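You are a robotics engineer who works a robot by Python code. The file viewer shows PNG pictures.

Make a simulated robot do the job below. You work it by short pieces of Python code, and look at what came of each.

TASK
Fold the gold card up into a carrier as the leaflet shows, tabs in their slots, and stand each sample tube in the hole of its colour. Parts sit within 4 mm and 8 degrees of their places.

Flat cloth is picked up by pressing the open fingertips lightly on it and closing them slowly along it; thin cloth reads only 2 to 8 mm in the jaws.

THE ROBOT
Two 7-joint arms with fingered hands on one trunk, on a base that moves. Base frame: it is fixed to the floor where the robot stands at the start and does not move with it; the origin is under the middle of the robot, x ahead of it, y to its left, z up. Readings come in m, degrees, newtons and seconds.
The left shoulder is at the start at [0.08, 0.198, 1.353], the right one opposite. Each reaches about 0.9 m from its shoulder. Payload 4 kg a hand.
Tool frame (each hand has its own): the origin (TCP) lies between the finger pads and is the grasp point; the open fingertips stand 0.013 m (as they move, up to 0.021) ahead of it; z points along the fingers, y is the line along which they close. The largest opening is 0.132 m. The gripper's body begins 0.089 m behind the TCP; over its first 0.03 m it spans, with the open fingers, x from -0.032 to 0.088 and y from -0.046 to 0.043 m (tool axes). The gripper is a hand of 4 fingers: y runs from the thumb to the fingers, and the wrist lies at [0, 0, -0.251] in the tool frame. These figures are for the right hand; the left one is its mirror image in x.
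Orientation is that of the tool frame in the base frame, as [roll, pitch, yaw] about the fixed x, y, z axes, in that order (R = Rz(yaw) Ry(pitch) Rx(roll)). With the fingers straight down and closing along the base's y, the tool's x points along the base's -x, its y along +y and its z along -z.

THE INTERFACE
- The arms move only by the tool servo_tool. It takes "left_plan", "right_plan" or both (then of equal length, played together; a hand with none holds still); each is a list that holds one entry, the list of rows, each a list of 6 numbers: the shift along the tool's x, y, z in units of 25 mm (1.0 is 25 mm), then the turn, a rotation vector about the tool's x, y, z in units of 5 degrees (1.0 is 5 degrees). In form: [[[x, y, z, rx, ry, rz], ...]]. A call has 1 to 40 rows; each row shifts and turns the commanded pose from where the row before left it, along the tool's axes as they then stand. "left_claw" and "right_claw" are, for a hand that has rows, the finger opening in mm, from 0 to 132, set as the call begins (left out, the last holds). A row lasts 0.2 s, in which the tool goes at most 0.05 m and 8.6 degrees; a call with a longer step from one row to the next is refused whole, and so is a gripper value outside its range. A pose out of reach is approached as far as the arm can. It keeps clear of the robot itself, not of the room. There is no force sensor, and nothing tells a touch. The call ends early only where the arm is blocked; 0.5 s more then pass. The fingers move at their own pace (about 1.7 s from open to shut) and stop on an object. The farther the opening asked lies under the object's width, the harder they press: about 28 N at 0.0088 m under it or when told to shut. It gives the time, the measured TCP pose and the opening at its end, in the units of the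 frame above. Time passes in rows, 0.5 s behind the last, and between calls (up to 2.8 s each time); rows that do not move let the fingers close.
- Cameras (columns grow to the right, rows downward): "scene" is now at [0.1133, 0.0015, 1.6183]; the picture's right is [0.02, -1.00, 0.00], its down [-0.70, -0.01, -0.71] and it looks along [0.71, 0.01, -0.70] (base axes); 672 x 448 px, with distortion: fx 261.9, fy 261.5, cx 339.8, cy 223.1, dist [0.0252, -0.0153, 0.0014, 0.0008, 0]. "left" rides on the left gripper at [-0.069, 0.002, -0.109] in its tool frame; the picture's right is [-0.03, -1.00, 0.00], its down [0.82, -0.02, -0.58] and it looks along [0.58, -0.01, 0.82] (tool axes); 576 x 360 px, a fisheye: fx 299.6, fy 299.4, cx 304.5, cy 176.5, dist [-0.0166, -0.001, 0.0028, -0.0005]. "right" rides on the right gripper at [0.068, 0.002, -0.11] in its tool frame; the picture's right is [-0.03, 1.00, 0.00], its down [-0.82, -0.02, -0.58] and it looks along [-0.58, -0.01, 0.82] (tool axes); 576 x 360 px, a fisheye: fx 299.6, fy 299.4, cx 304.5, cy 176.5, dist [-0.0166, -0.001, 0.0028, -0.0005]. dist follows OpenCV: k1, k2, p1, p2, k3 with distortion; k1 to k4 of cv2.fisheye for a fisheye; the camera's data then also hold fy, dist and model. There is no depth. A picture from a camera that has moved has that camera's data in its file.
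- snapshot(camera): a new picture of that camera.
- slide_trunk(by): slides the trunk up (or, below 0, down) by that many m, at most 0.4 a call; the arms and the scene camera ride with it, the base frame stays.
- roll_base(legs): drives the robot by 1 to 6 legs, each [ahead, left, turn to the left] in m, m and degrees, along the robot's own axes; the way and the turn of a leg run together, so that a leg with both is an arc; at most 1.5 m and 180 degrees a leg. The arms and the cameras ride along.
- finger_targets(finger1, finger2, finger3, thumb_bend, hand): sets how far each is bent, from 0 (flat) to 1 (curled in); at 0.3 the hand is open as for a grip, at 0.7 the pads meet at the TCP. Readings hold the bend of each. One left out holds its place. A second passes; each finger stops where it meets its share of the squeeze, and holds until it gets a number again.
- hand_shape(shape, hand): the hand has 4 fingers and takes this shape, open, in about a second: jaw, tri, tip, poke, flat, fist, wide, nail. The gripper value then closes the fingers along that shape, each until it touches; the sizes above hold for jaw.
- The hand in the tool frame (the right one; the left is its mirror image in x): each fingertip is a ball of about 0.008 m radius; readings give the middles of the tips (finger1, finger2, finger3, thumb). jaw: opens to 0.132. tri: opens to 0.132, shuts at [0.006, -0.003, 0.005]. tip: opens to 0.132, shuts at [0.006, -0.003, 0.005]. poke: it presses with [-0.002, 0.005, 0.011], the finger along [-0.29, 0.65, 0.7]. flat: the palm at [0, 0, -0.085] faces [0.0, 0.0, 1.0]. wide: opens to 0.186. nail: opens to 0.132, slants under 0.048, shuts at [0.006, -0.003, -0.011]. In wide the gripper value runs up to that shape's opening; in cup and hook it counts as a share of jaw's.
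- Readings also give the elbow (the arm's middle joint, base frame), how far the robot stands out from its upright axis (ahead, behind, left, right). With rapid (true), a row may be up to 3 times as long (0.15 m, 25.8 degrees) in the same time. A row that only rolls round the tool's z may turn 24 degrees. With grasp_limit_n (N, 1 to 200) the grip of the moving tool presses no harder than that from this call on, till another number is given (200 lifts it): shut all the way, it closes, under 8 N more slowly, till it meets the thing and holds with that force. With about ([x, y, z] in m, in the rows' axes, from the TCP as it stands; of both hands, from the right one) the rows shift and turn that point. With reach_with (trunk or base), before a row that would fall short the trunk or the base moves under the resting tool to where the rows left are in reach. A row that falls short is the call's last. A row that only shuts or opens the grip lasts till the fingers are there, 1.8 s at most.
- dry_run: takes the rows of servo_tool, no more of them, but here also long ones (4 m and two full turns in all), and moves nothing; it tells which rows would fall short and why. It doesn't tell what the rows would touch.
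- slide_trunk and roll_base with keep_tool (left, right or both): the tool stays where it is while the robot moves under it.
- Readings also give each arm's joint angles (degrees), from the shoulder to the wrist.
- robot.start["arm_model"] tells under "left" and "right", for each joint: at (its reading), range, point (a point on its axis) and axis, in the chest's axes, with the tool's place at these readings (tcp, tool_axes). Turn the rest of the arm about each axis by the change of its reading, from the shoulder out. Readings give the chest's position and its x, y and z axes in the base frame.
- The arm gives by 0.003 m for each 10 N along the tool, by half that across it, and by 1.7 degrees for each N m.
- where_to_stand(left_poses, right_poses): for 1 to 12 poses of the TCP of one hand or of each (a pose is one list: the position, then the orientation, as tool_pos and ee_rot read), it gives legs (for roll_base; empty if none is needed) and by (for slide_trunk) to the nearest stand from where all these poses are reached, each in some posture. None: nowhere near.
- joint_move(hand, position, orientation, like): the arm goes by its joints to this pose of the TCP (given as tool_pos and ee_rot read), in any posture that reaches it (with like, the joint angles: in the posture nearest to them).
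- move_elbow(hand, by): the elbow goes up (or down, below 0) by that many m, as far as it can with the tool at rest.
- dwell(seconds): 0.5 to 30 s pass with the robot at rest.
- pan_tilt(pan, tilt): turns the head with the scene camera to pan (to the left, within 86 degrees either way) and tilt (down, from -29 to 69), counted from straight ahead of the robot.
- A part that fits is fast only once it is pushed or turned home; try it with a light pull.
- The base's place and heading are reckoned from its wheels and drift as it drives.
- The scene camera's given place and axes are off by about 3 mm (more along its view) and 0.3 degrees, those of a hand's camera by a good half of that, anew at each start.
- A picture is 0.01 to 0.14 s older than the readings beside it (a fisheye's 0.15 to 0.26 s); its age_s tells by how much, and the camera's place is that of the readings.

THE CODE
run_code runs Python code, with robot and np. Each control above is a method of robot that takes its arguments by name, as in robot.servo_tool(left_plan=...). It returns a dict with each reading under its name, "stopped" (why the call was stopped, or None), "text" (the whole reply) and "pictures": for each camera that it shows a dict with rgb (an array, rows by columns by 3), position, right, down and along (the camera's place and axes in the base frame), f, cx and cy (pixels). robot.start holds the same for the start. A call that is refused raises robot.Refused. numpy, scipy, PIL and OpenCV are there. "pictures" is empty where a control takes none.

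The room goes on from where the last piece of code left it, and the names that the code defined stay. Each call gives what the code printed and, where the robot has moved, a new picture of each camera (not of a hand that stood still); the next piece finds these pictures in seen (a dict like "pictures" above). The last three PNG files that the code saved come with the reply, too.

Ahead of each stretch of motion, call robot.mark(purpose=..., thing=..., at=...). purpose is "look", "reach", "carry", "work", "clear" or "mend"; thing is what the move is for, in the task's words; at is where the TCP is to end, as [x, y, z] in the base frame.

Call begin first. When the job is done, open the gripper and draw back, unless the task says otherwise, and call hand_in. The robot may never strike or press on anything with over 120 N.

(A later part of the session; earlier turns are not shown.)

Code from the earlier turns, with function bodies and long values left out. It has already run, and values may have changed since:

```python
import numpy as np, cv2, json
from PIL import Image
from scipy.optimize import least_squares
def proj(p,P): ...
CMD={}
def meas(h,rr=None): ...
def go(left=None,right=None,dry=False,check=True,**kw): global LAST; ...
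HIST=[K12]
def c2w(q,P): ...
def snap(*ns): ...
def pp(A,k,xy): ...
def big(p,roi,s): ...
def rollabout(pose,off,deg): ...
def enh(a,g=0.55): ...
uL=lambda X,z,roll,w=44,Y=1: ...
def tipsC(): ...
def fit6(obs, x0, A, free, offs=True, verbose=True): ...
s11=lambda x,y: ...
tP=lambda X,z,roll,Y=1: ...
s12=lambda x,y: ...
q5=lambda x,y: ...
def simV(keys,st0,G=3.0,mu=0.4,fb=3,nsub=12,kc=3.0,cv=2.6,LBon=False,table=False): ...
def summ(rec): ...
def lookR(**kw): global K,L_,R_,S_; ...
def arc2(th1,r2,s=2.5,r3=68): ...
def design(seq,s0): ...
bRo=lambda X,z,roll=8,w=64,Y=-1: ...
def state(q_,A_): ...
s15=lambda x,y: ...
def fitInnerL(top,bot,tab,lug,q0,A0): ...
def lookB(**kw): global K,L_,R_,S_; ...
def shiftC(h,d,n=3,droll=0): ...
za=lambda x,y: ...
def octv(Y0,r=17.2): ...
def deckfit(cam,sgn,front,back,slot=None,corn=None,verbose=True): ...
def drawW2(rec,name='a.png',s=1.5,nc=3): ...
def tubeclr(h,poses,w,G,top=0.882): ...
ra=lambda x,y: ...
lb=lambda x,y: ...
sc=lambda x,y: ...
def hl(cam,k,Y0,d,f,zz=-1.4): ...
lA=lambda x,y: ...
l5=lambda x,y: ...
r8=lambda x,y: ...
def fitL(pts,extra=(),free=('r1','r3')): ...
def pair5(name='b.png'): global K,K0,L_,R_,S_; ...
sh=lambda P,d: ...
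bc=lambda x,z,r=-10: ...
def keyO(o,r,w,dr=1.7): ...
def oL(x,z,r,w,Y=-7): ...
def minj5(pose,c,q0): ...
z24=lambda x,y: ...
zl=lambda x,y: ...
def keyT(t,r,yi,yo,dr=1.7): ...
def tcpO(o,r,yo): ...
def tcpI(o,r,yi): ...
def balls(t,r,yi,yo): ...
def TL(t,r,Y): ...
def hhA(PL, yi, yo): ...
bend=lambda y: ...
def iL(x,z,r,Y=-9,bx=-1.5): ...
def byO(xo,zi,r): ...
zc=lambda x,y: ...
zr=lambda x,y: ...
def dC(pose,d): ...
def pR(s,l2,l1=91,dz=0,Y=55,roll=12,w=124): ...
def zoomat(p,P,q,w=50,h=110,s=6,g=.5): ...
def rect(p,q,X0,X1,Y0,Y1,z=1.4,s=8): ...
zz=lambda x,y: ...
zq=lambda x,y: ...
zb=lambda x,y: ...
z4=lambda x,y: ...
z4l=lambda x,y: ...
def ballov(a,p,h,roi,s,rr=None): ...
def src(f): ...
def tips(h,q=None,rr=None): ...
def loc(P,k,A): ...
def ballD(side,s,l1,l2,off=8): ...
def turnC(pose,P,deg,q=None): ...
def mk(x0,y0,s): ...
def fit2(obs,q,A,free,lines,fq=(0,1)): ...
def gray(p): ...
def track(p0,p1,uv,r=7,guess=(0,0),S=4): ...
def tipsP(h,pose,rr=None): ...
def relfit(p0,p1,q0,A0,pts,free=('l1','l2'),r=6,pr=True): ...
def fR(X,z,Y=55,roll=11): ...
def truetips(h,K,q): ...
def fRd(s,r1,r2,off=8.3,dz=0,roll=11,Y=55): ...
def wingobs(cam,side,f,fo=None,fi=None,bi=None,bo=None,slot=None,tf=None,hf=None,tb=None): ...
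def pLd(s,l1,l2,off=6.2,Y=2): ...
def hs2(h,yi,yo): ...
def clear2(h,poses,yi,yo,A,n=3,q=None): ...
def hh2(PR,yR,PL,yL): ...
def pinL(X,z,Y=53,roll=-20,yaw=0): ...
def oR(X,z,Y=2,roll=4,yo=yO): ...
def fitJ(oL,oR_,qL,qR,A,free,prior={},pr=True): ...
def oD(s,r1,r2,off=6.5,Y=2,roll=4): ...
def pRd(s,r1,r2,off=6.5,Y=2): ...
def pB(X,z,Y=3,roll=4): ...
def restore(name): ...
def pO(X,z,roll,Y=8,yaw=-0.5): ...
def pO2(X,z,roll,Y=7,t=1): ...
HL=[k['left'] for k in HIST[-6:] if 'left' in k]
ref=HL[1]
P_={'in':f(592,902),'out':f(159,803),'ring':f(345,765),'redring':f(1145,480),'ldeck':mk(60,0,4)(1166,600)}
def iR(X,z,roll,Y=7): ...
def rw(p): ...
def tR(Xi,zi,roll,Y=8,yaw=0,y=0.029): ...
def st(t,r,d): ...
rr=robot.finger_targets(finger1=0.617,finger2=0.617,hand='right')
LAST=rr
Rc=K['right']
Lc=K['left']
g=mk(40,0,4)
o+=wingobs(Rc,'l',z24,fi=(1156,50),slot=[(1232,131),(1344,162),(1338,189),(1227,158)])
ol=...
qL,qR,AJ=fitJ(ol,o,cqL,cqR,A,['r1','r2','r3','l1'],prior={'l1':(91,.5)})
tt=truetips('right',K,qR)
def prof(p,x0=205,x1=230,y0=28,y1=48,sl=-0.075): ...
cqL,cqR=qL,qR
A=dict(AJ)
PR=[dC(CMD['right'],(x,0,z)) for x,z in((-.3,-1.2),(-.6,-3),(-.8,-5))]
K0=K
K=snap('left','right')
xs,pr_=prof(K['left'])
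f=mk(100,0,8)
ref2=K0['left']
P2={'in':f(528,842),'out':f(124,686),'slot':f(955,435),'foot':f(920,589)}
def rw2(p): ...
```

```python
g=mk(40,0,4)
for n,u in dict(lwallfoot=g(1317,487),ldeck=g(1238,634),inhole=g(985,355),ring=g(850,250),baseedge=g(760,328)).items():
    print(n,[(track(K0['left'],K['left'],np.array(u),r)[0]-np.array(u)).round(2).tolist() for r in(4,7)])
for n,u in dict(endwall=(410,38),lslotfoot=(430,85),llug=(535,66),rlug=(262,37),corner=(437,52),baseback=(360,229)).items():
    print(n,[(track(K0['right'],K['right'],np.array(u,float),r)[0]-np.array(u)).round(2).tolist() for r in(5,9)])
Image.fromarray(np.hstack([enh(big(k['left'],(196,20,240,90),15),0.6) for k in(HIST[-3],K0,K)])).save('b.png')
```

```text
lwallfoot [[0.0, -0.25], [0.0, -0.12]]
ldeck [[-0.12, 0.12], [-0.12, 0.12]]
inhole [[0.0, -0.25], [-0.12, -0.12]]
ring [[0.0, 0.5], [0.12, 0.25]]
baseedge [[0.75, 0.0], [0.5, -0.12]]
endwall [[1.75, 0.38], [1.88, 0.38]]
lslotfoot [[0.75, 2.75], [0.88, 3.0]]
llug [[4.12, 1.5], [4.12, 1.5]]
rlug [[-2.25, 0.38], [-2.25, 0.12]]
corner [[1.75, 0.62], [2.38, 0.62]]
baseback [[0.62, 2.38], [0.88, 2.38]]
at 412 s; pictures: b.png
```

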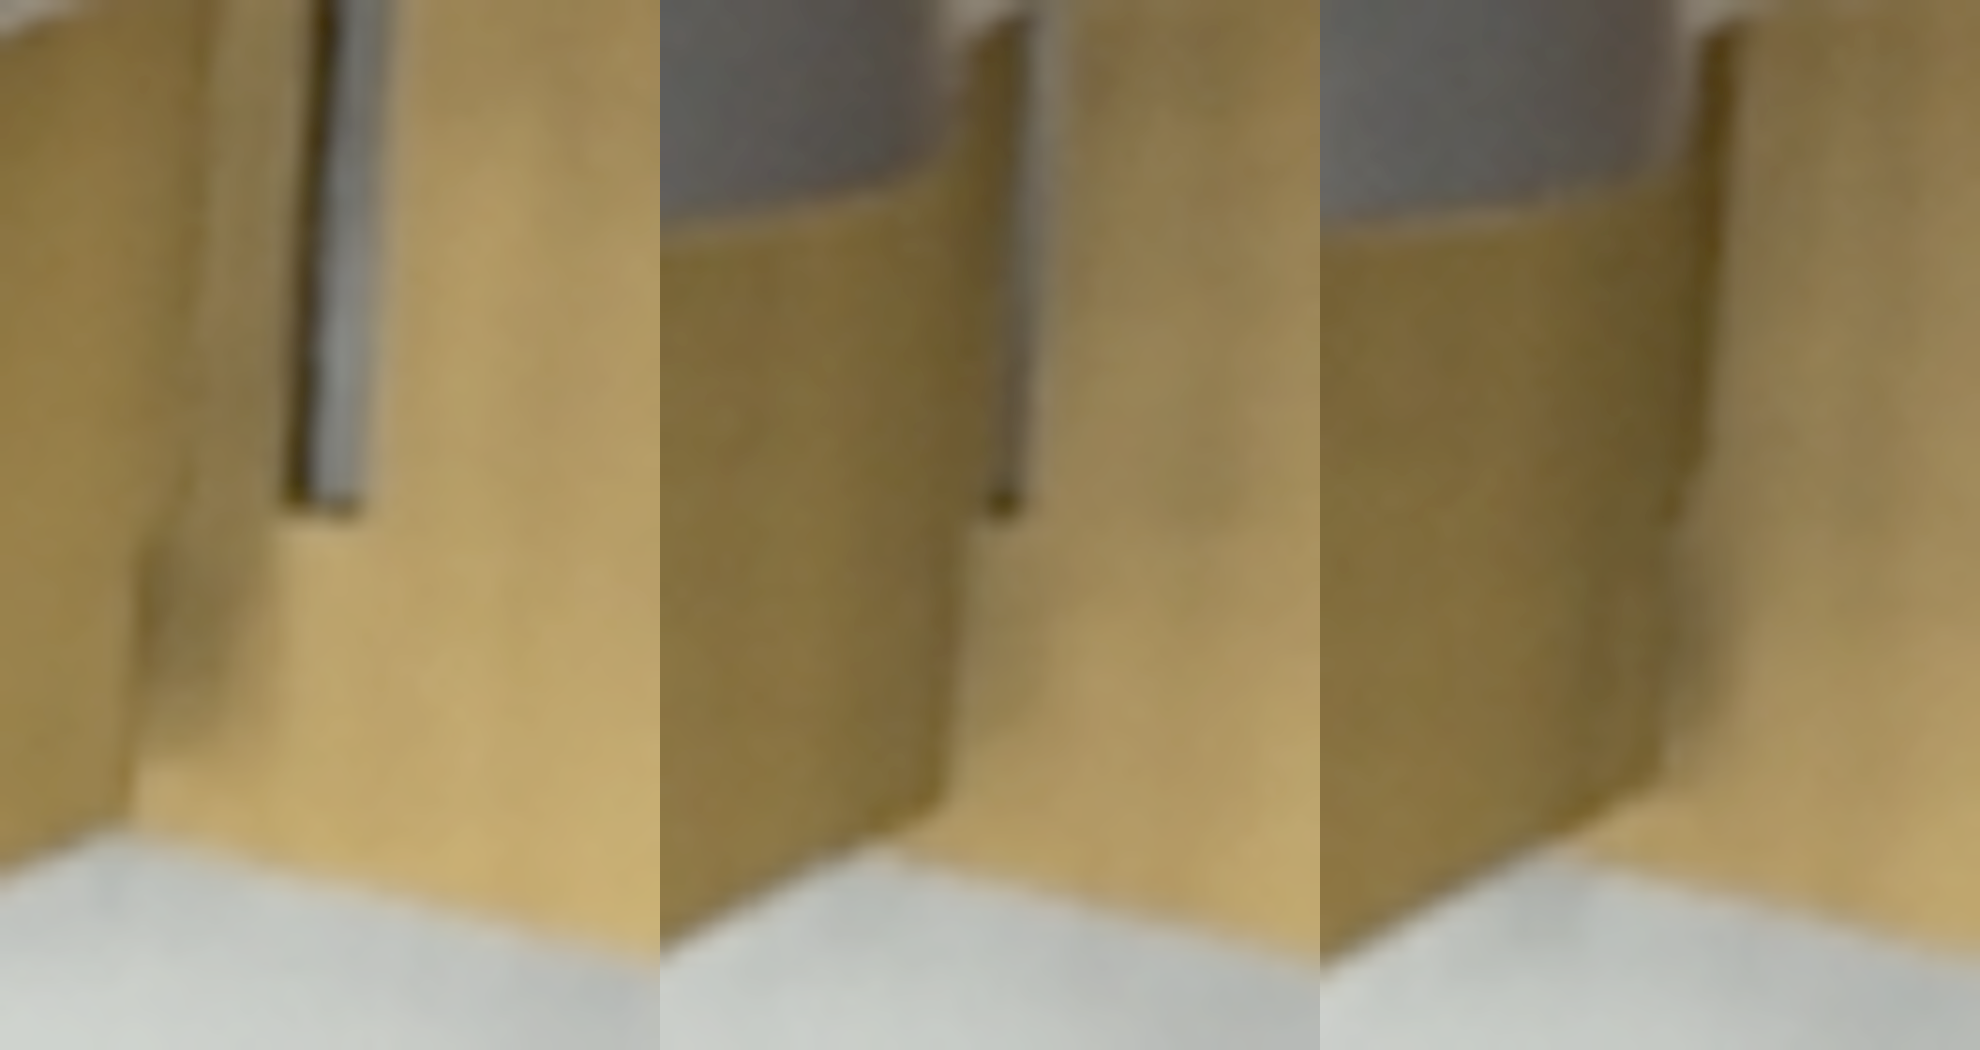

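```python
rr=robot.finger_targets(finger1=0.627,finger2=0.627,hand='right');LAST=rr;print(rr['right_bend'],np.array(LAST['right_fingertips'])*1000)
K0=K;K=snap('left','right')
xs,pr_=prof(K['left']);print(' '.join('%g:%d/%d'%(x,r,b) for x,r,b in zip(xs,*pr_) if 214<=x<=225))
rw2(K['left'])
Image.fromarray(np.hstack([enh(big(k['left'],(196,20,240,90),15),0.6) for k in(K0,K)])).save('b.png');Image.fromarray(np.vstack([enh(big(k['right'],(190,10,380,70),7),0.6) for k in(K0,K)])).save('c.png')
```

```text
[0.61, 0.62, 0.45, 0.47] [[ 17.9  21.7   5.4]
 [-18.1  21.8   5. ]
 [-17.4 -47.4   5.6]
 [ 17.9 -48.3   4.6]]
214:52/16 214.5:51/15 215:50/14 215.5:48/13 216:47/13 216.5:45/13 217:43/12 217.5:41/12 218:39/13 218.5:39/15 219:42/18 219.5:47/23 220:56/30 220.5:66/35 221:75/39 221.5:84/41 222:88/40 222.5:90/38 223:91/36 223.5:92/36 224:93/35 224.5:94/35 225:94/35
{'in': [3.75, -2.25], 'out': [-0.12, -0.5], 'slot': [-0.5, 0.0], 'foot': [0.0, -1.88]} width [54.38 17.75]
at 413 s; pictures: scene, b.png, c.png
```

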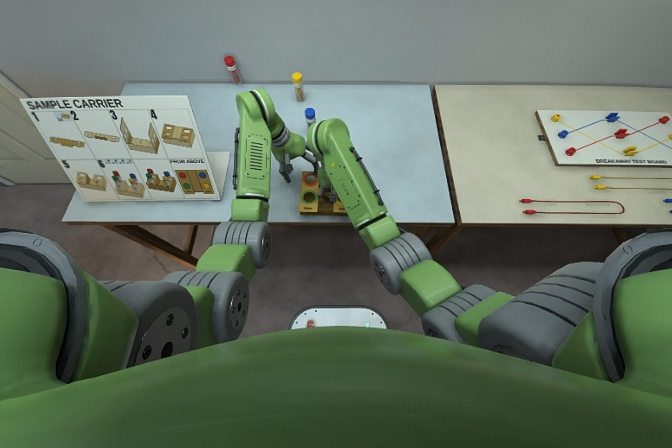

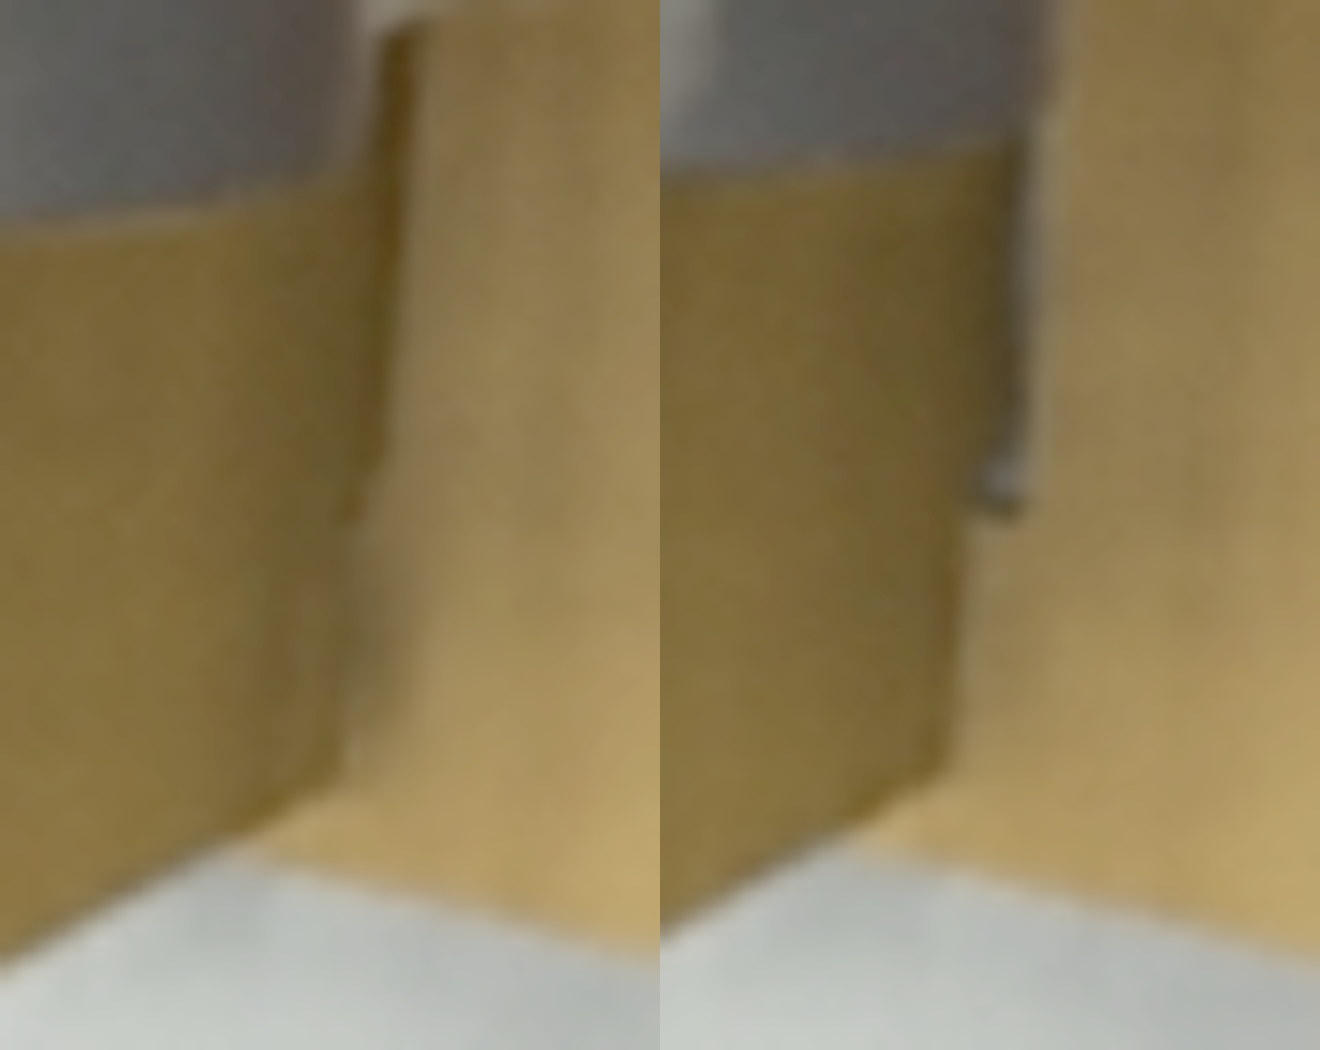

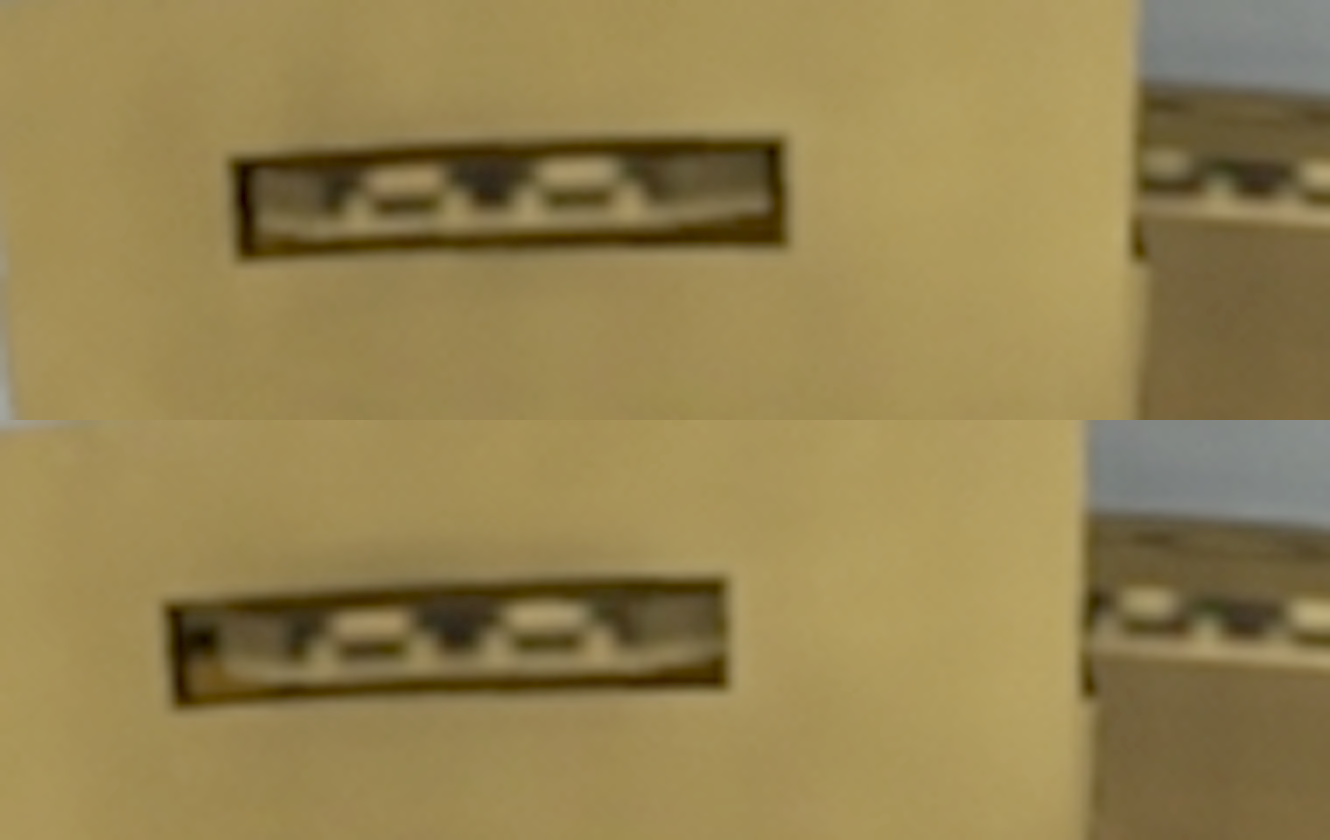

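```python
PR=[dC(CMD['right'],(x,0,z)) for x,z in((-.2,-.9),(-.6,-2.4),(-.9,-4))]
go(right=PR);print(LAST['right_bend'],np.array(LAST['right_fingertips'])*1000)
K0=K;K=snap('left','right')
xs,pr_=prof(K['left']);print(' '.join('%g:%d/%d'%(x,r,b) for x,r,b in zip(xs,*pr_) if 214<=x<=225))
rw2(K['left']);print(truetips('right',K,cqR).round(1))
Image.fromarray(np.hstack([enh(big(k['left'],(196,20,240,90),15),0.6) for k in(K0,K)])).save('b.png');Image.fromarray(np.vstack([enh(big(k['right'],(190,10,380,70),7),0.6) for k in(K0,K)])).save('c.png')
```

```text
t 413.8 stopped None
  left pos [ 1.2229 -0.455   0.8368] err mm [-2.3  2.2  9.1] deg [-0.8 -1.   0.1] w 0.0796 q [-1.1, 17.9, 20.2, 71.3, 152.2, 133.9, 54.3]
  right pos [ 1.2719 -0.5705  0.8074] err mm [-1.3  1.3  0.9] deg [0.2 0.2 0.3] w 0.0551 q [-28.3, 7.4, 35.7, 62.7, 122.7, 138.5, 64.7]
NOTE ["right joints allow a turn about the tool's z of: [110.0, -250.0]"]
[0.62, 0.62, 0.45, 0.48] [[ 18.2  21.    5.4]
 [-17.9  20.    5.6]
 [-18.1 -49.6   4.8]
 [ 18.4 -49.1   4. ]]
214:51/16 214.5:50/15 215:49/14 215.5:47/14 216:47/14 216.5:45/13 217:44/13 217.5:43/12 218:41/12 218.5:39/11 219:38/11 219.5:39/13 220:45/17 220.5:54/23 221:65/30 221.5:75/36 222:82/38 222.5:86/37 223:88/36 223.5:89/35 224:90/34 224.5:91/34 225:92/34
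{'in': [5.0, -2.38], 'out': [0.25, -0.5], 'slot': [0.0, -0.38], 'foot': [0.38, -1.88]} width [55.25 17.62]
[[ 15.4 -26.7  16.3]
 [ 15.9   9.4  16.2]
 [ 85.2  10.6  22.7]
 [ 85.1 -25.9  23.5]]
at 414 s; pictures: scene, b.png, c.png
```

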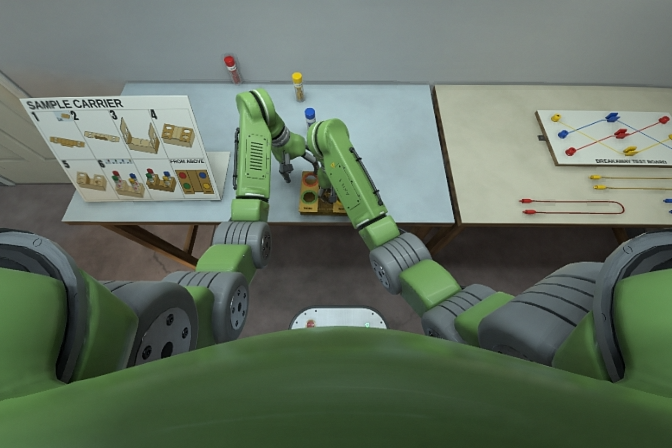

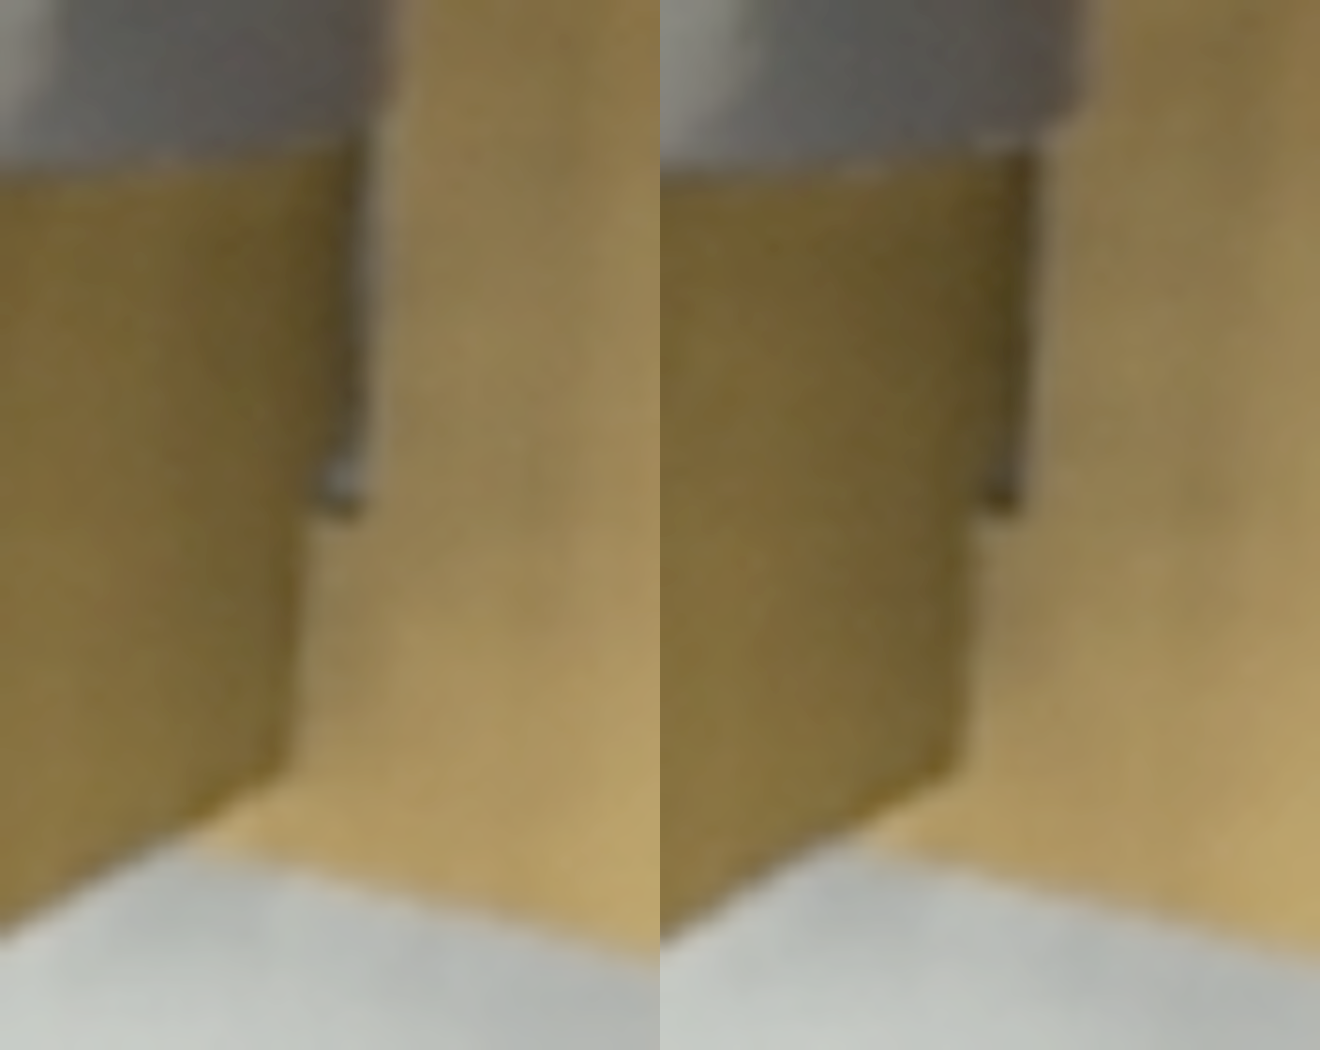

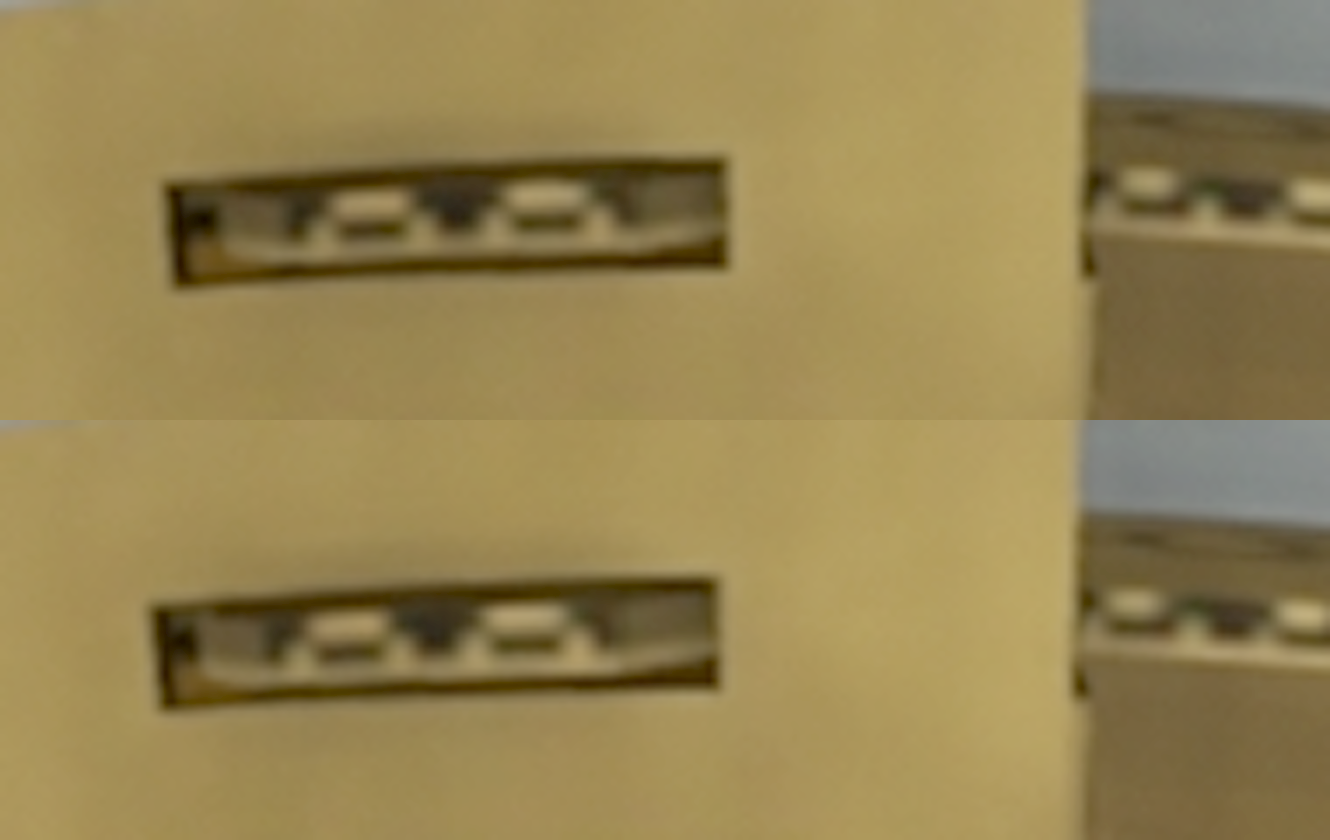

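```python
Lc=K['left'];q=cqL
u0=proj(Lc,c2w(q,[22,40,1.2]))[0];print('px/mm X',proj(Lc,c2w(q,[23,40,1.2]))[0]-u0,'z',proj(Lc,c2w(q,[22,40,2.2]))[0]-u0)
f=mk(100,0,8)
def deckz(p,q,uin,uout):
    # outer corner on the wall's arc, inner corner 55.5 mm from it; free Y for both
    def rs(x):
        A2=dict(A,r1=x[0],r2=x[1]-x[0]);return np.r_[proj(p,c2w(q,pp(A2,'r2',(54.5,63.5+x[2],-1.2))))[0]-uin,proj(p,c2w(q,pp(A2,'r2',(-1,63.5+x[2],-1.2))))[0]-uout]
    r=least_squares(rs,[90,178,0]);return r.x.round(2),r.fun.round(2),'hinge z',pp(dict(A,r1=r.x[0],r2=r.x[1]-r.x[0]),'r3',(0,0))[0,2].round(2)
q1_=[0.8263,0.0874,4.7953,0.7825]
for p in HL:
    print('first',deckz(p,q1_,track(ref,p,np.array(P_['in']),5)[0],track(ref,p,np.array(P_['out']),5)[0]))
for k in HIST[-4:]:
    p=k['left'];print('now',deckz(p,cqL,track(ref2,p,np.array(P2['in']),5)[0],track(ref2,p,np.array(P2['out']),5)[0]))
print(track(ref,ref2,np.array(P_['in']),4,guess=(-7,-7)),P2['in'],track(ref,ref2,np.array(P_['out']),4,guess=(-4,-14)),P2['out'])
```

```text
px/mm X [-1.2726 -0.2139] z [-0.9323  0.3036]
first (array([ 91.48, 174.57,  -0.61]), array([ 0.08,  0.15, -0.13, -0.16]), 'hinge z', np.float64(49.37))
first (array([ 94.22, 176.7 ,  -0.96]), array([-0.01, -0.02,  0.01,  0.02]), 'hinge z', np.float64(47.27))
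first (array([ 91.7 , 176.62,  -1.17]), array([-0.03, -0.06,  0.06,  0.07]), 'hinge z', np.float64(47.45))
first (array([ 93.91, 176.15,  -1.51]), array([-0.12, -0.22,  0.2 ,  0.25]), 'hinge z', np.float64(47.8))
first (array([ 94.89, 175.84,  -1.79]), array([-0.16, -0.31,  0.27,  0.35]), 'hinge z', np.float64(48.04))
first (array([ 94.42, 176.57,  -2.5 ]), array([-0.21, -0.39,  0.35,  0.44]), 'hinge z', np.float64(47.38))
now (array([ 91.55, 174.15,  -0.99]), array([ 0.16,  0.34, -0.3 , -0.39]), 'hinge z', np.float64(49.76))
now (array([ 93.79, 176.43,  -1.25]), array([ 0.14,  0.28, -0.25, -0.31]), 'hinge z', np.float64(47.55))
now (array([ 91.73, 177.07,  -1.28]), array([ 0.13,  0.26, -0.23, -0.29]), 'hinge z', np.float64(47.03))
now (array([ 92.56, 177.56,  -1.26]), array([ 0.11,  0.22, -0.2 , -0.24]), 'hinge z', np.float64(46.55))
(array([166.1875, 104.8125]), 0.9960886836051941) (165.5625, 104.8125) (array([115.4375,  85.5625]), 0.9958801865577698) (115.0625, 85.3125)
at 414 s; pictures: none, as the robot has not moved
```

```python
oi=np.array([0,0.0205,0.0055])
PR=[rollabout(dC(CMD['right'],(0,0,z)),oi,r) for z,r in((-.3,-.8),(-1.2,-1.6),(-2.6,-2))]
A.update(r1=90,r2=88,r3=91);clear2('right',PR,20.5,49,A,9);hh2(PR,(20.5,49),[meas('left')],(23.5,68))
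go(right=PR);print(LAST['right_bend'],np.array(LAST['right_fingertips'])*1000)
K0=K;K=snap('left','right')
def rep():
    p=K['left'];xs,pr_=prof(p);print(' '.join('%g:%d/%d'%(x,r,b) for x,r,b in zip(xs,*pr_) if 216<=x<=225))
    rw2(p);print(deckz(p,cqL,track(ref2,p,np.array(P2['in']),5)[0],track(ref2,p,np.array(P2['out']),5)[0]));print(truetips('right',K,cqR).round(1))
    Image.fromarray(np.hstack([enh(big(k['left'],(196,20,240,90),15),0.6) for k in(K0,K)])).save('b.png');Image.fromarray(np.vstack([enh(big(k['right'],(190,10,380,70),7),0.6) for k in(K0,K)])).save('c.png')
rep()
```

```text
0 f1.0/r3 -3.4, f2.0/r3 -3.2, f3.4/r1 -1.1, f3.4/r2 -1.1, th.4/r1 -0.9, th.4/r2 -0.8, f2.7/l3 7.4, f2.7/l2 7.4, f1.7/l3 7.6
1 f1.0/r3 -3.5, f2.0/r3 -3.2, f3.4/r1 -1.5, f3.4/r2 -1.5, th.4/r1 -1.3, th.4/r2 -1.2, f2.7/l3 6.2, f2.7/l2 6.3, f1.7/l3 6.4
2 f1.0/r3 -3.4, f2.0/r3 -3.2, f3.4/r1 -1.9, f3.4/r2 -1.9, th.4/r1 -1.7, th.4/r2 -1.6, f2.7/l3 5.1, f2.7/l2 5.1, f1.7/l3 5.3
0:palm/f1.8 29 | 1:palm/f1.8 28 | 2:palm/f1.8 28
t 414.9 stopped None
  left pos [ 1.2233 -0.4551  0.8369] err mm [-1.9  2.1  9.2] deg [-0.8 -1.  -0. ] w 0.0793 q [-1.1, 17.9, 20.2, 71.3, 152.1, 134.0, 54.3]
  right pos [ 1.2741 -0.5699  0.803 ] err mm [ 1.2  1.8 -1.6] deg [-0.1 -0.1  0.2] w 0.0551 q [-29.3, 8.3, 35.4, 61.1, 120.6, 138.8, 65.0]
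NOTE ["right joints allow a turn about the tool's z of: [110.0, -250.0]"]
[0.61, 0.61, 0.46, 0.48] [[ 17.8  23.5   5.2]
 [-17.4  21.9   5.7]
 [-18.9 -47.2   6. ]
 [ 18.2 -46.9   5.9]]
216:49/15 216.5:48/15 217:47/14 217.5:45/14 218:44/13 218.5:42/11 219:41/10 219.5:41/9 220:43/10 220.5:48/13 221:58/20 221.5:68/27 222:75/32 222.5:79/33 223:80/33 223.5:82/34 224:83/34 224.5:85/34 225:86/34
{'in': [8.0, -3.12], 'out': [1.75, -0.38], 'slot': [0.38, -0.5], 'foot': [2.12, -2.62]} width [56.75 16.75]
(array([ 94.19, 178.38,  -1.57]), array([ 0.22,  0.43, -0.39, -0.47]), 'hinge z', np.float64(45.7))
[[ 14.8 -26.2  13.4]
 [ 16.    9.   13.1]
 [ 84.6  11.4  21.3]
 [ 84.8 -25.7  21.4]]
at 415 s; pictures: scene, right, b.png, c.png
```

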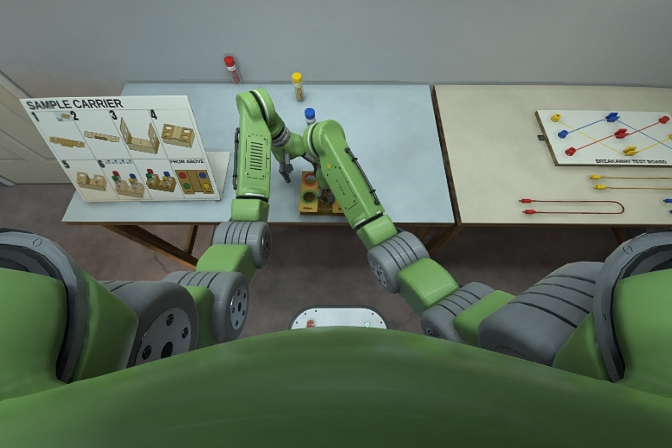

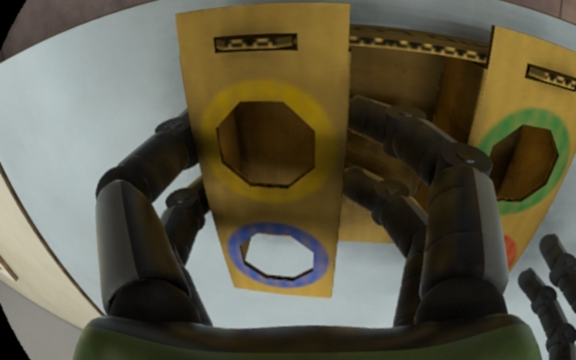

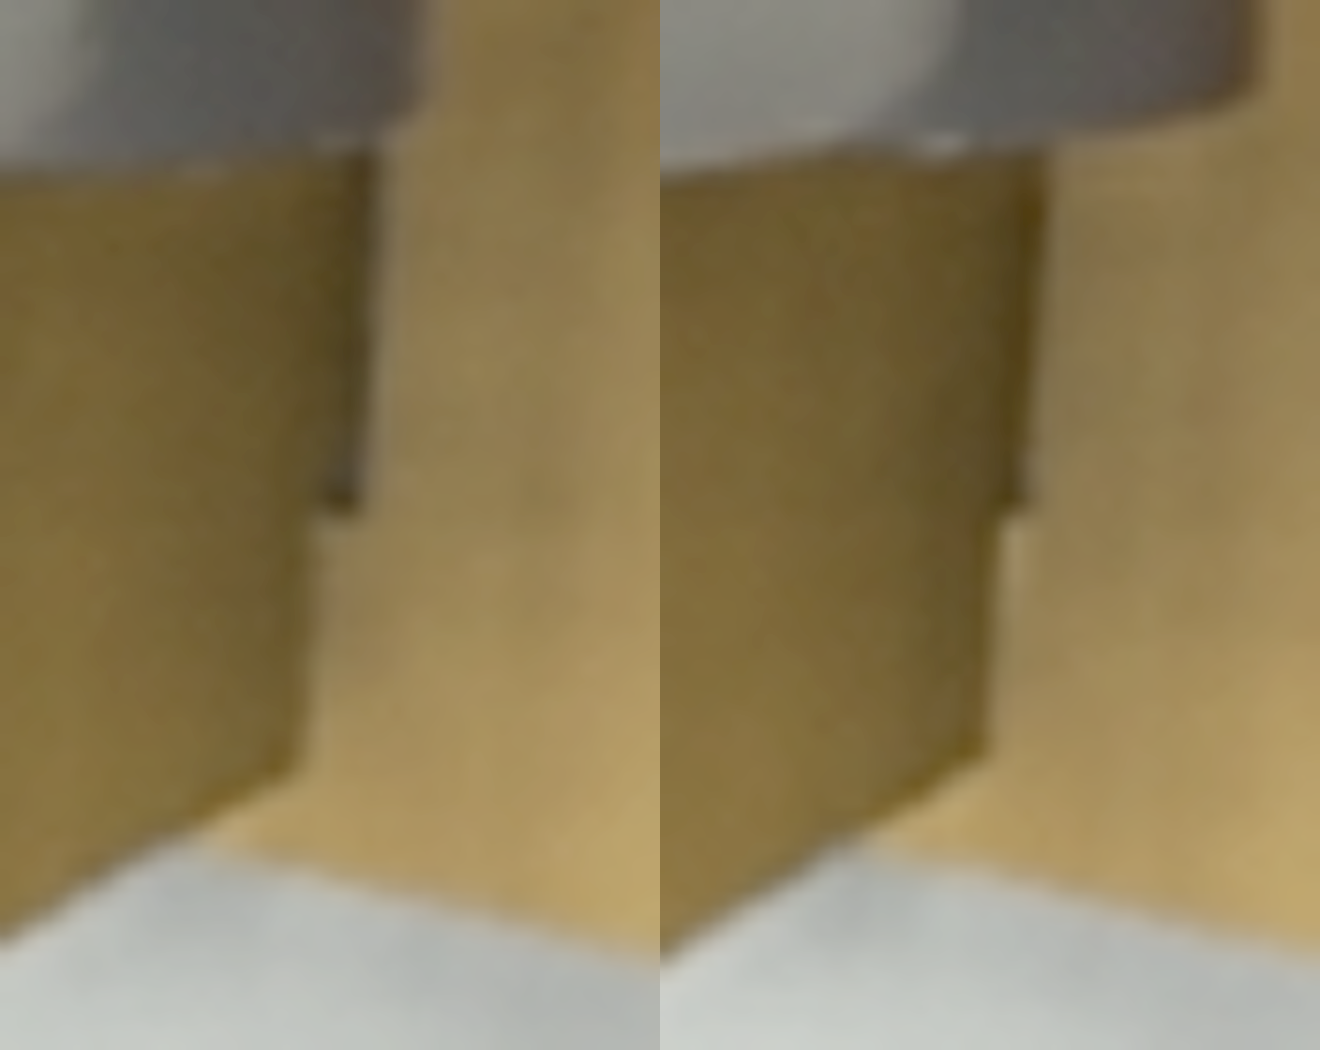

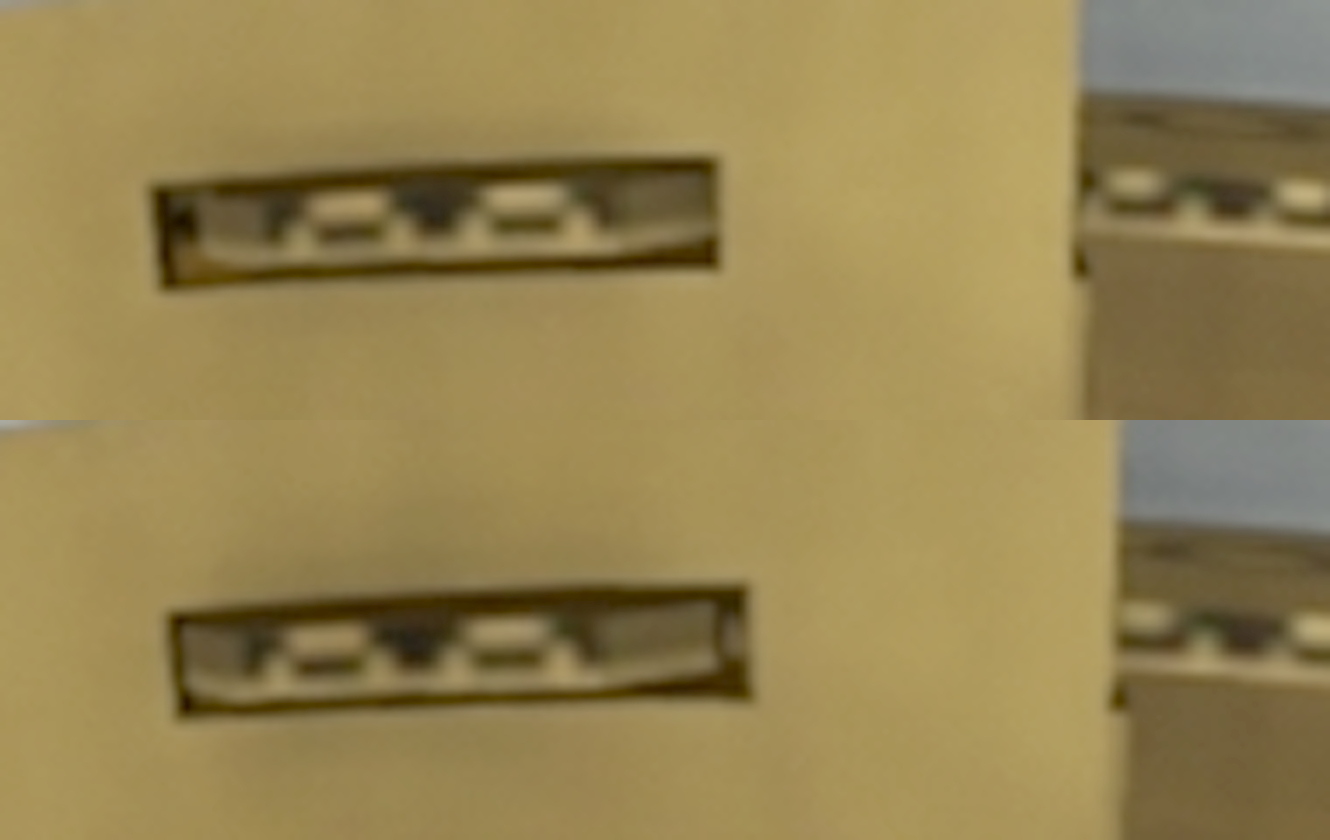

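```python
robot.mark(purpose='clear',thing='right inner wall',at=dC(CMD['right'],(-5,0,40))[0].tolist())
rr=robot.finger_targets(finger1=0.595,finger2=0.595,hand='right');LAST=rr;print(rr['right_bend'],np.array(LAST['right_fingertips'])*1000)
K0=K;K=snap('left','right');rep()
```

```text
[0.59, 0.6, 0.46, 0.49] [[ 18.5  25.6   5. ]
 [-18.5  25.4   6. ]
 [-18.2 -48.5   6.8]
 [ 18.2 -46.8   6.8]]
216:48/13 216.5:47/12 217:46/12 217.5:44/11 218:42/10 218.5:41/9 219:40/8 219.5:39/7 220:41/8 220.5:45/11 221:54/18 221.5:64/25 222:71/30 222.5:76/32 223:78/32 223.5:79/32 224:81/32 224.5:82/32 225:83/32
{'in': [8.0, -3.5], 'out': [1.5, -1.25], 'slot': [0.5, -0.75], 'foot': [2.12, -3.12]} width [57.   17.25]
(array([ 94.29, 178.24,  -2.03]), array([ 0.1 ,  0.19, -0.17, -0.21]), 'hinge z', np.float64(45.83))
[[ 12.2 -27.4  13.3]
 [ 12.2   9.6  12.2]
 [ 85.6  10.   20.2]
 [ 84.3 -26.4  20.1]]
at 416 s; pictures: scene, right, b.png, c.png
```

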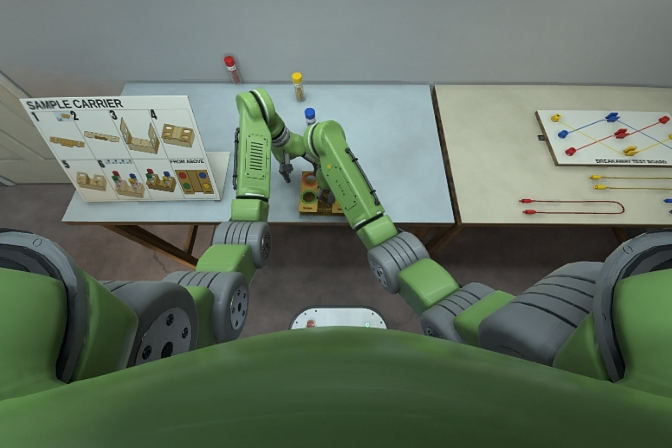

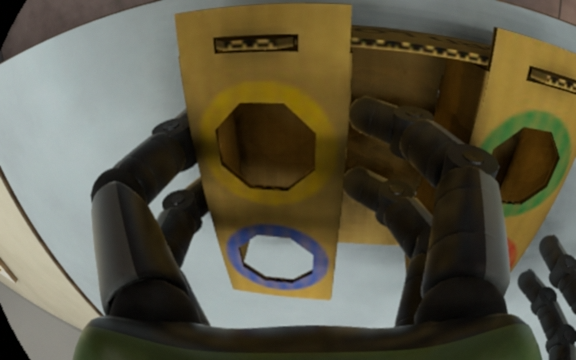

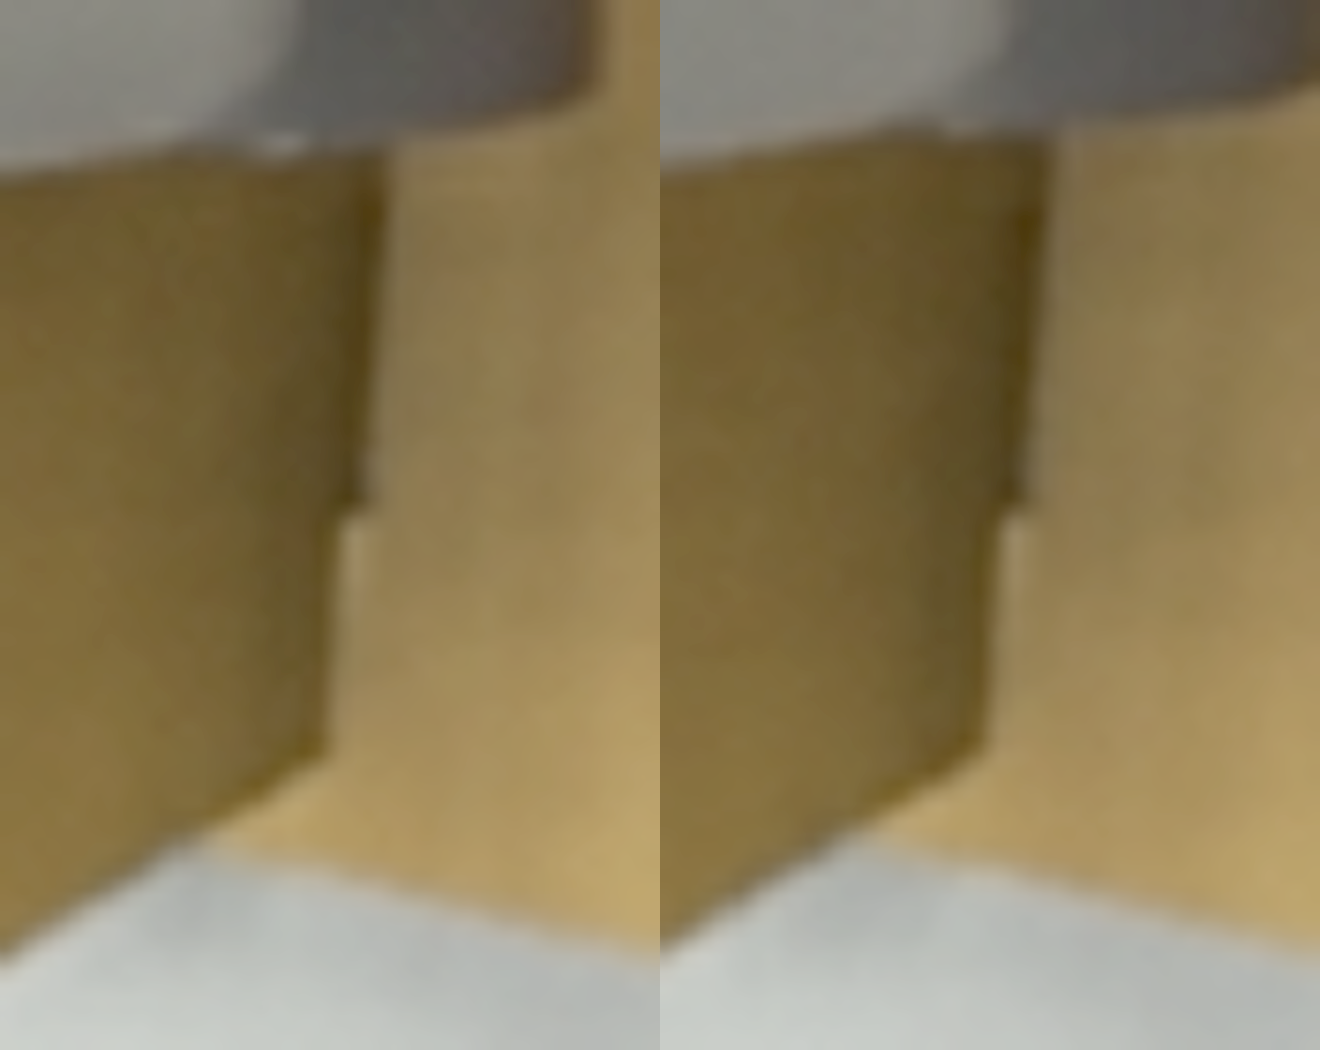

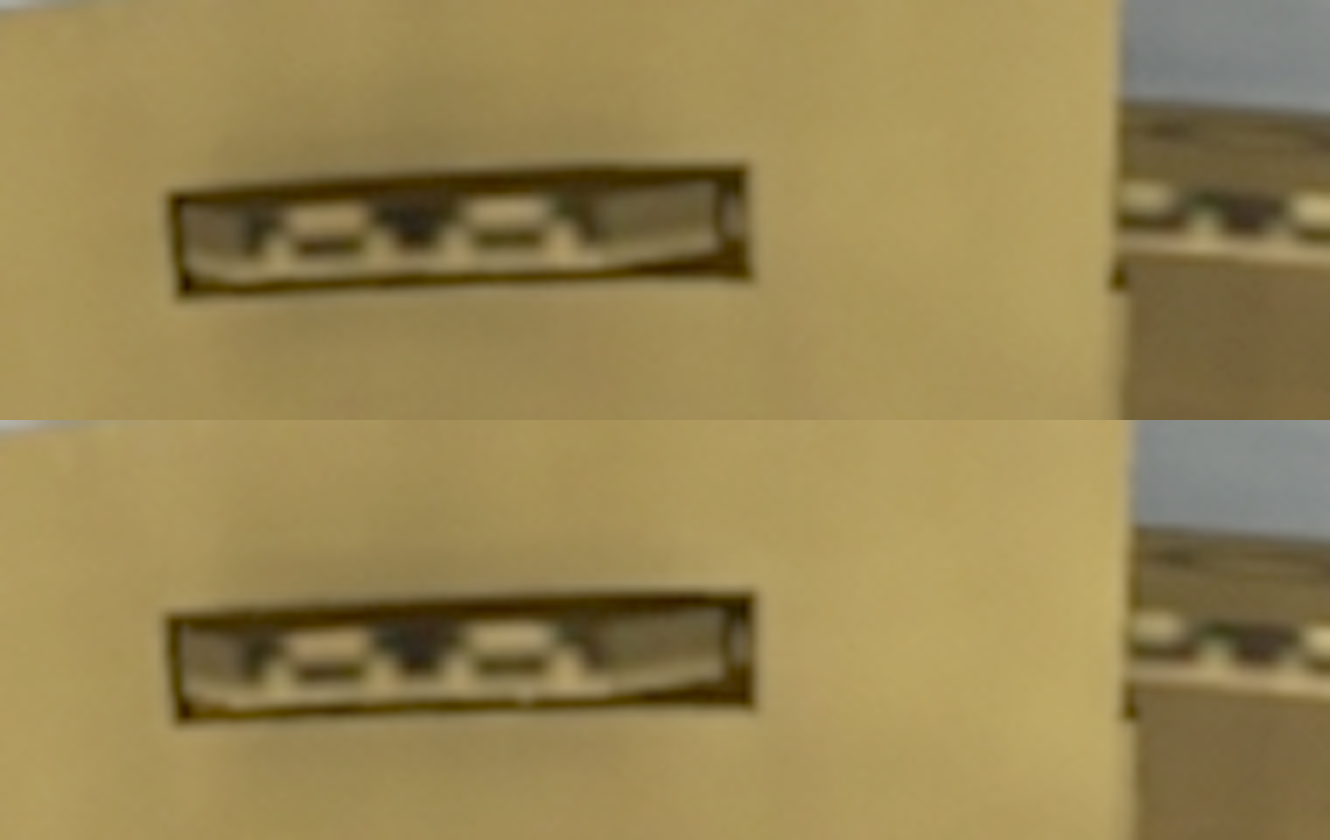

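```python
oo2=np.array([0,-0.048,0.0065])
PR=[rollabout(dC(CMD['right'],(x,0,z)),oo2,r) for x,z,r in((.2,0,1.3),(.5,.3,3),(.9,.8,5),(1.3,1.5,7))]
clear2('right',PR,25.5,47.5,A,9)
go(right=PR);print(LAST['right_bend'],np.array(LAST['right_fingertips'])*1000)
K0=K;K=snap('left','right');rep()
```

```text
0 f3.4/r1 -2.2, f3.4/r2 -2.2, th.4/r1 -1.9, th.4/r2 -1.9, f1.0/r3 1.4, f2.0/r3 1.7, f2.6/l3 5.7, f2.6/l2 5.8, f1.6/l3 6.0
1 f3.3/r1 -1.2, f3.4/r2 -1.1, th.4/r1 -0.9, th.4/r2 -0.9, f1.0/r3 1.3, f2.0/r3 1.6, f2.6/l3 7.7, f2.6/l2 7.8, f1.6/l3 8.0
2 f3.0/r1 -0.3, th.0/r1 0.0, f3.4/r2 0.2, th.4/r2 0.4, f1.0/r3 1.0, f2.0/r3 1.3, f2.6/l3 10.7, f1.3/r2 10.8, f2.6/l2 10.8
3 f3.0/r1 0.1, th.0/r1 0.4, f1.0/r3 0.7, f2.0/r3 1.0, f3.3/r2 1.3, th.3/r2 1.6, f1.3/r2 8.5, f2.3/r2 8.9, f2.5/l3 13.2
t 417.3 stopped None
  left pos [ 1.223  -0.4549  0.8368] err mm [-2.2  2.3  9.1] deg [-0.8 -1.  -0. ] w 0.0792 q [-1.1, 17.8, 20.2, 71.3, 152.2, 134.0, 54.3]
  right pos [ 1.2745 -0.5719  0.8126] err mm [0.  0.6 0.6] deg [0.1 0.2 0.3] w 0.0591 q [-25.7, 5.4, 36.1, 66.5, 127.7, 137.9, 63.7]
NOTE ["right joints allow a turn about the tool's z of: [110.0, -250.0]"]
[0.59, 0.59, 0.45, 0.48] [[ 18.5  25.6   5. ]
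 [-18.   26.5   5.7]
 [-18.1 -49.    4.5]
 [ 18.1 -48.2   4.3]]
216:49/11 216.5:48/11 217:47/11 217.5:45/10 218:43/11 218.5:41/11 219:39/12 219.5:39/13 220:43/16 220.5:50/21 221:61/29 221.5:74/36 222:83/39 222.5:88/40 223:91/38 223.5:92/37 224:93/37 224.5:94/36 225:95/36
{'in': [3.88, -3.0], 'out': [0.0, -1.62], 'slot': [0.12, -1.0], 'foot': [0.0, -2.38]} width [54.38 18.12]
(array([ 92.33, 176.74,  -1.87]), array([ 0.06,  0.13, -0.11, -0.14]), 'hinge z', np.float64(47.32))
[[ 13.8 -26.9  23.4]
 [ 12.4   9.5  22.7]
 [ 87.9  10.7  23.6]
 [ 87.6 -25.5  23.8]]
at 417 s; pictures: scene, right, b.png, c.png
```

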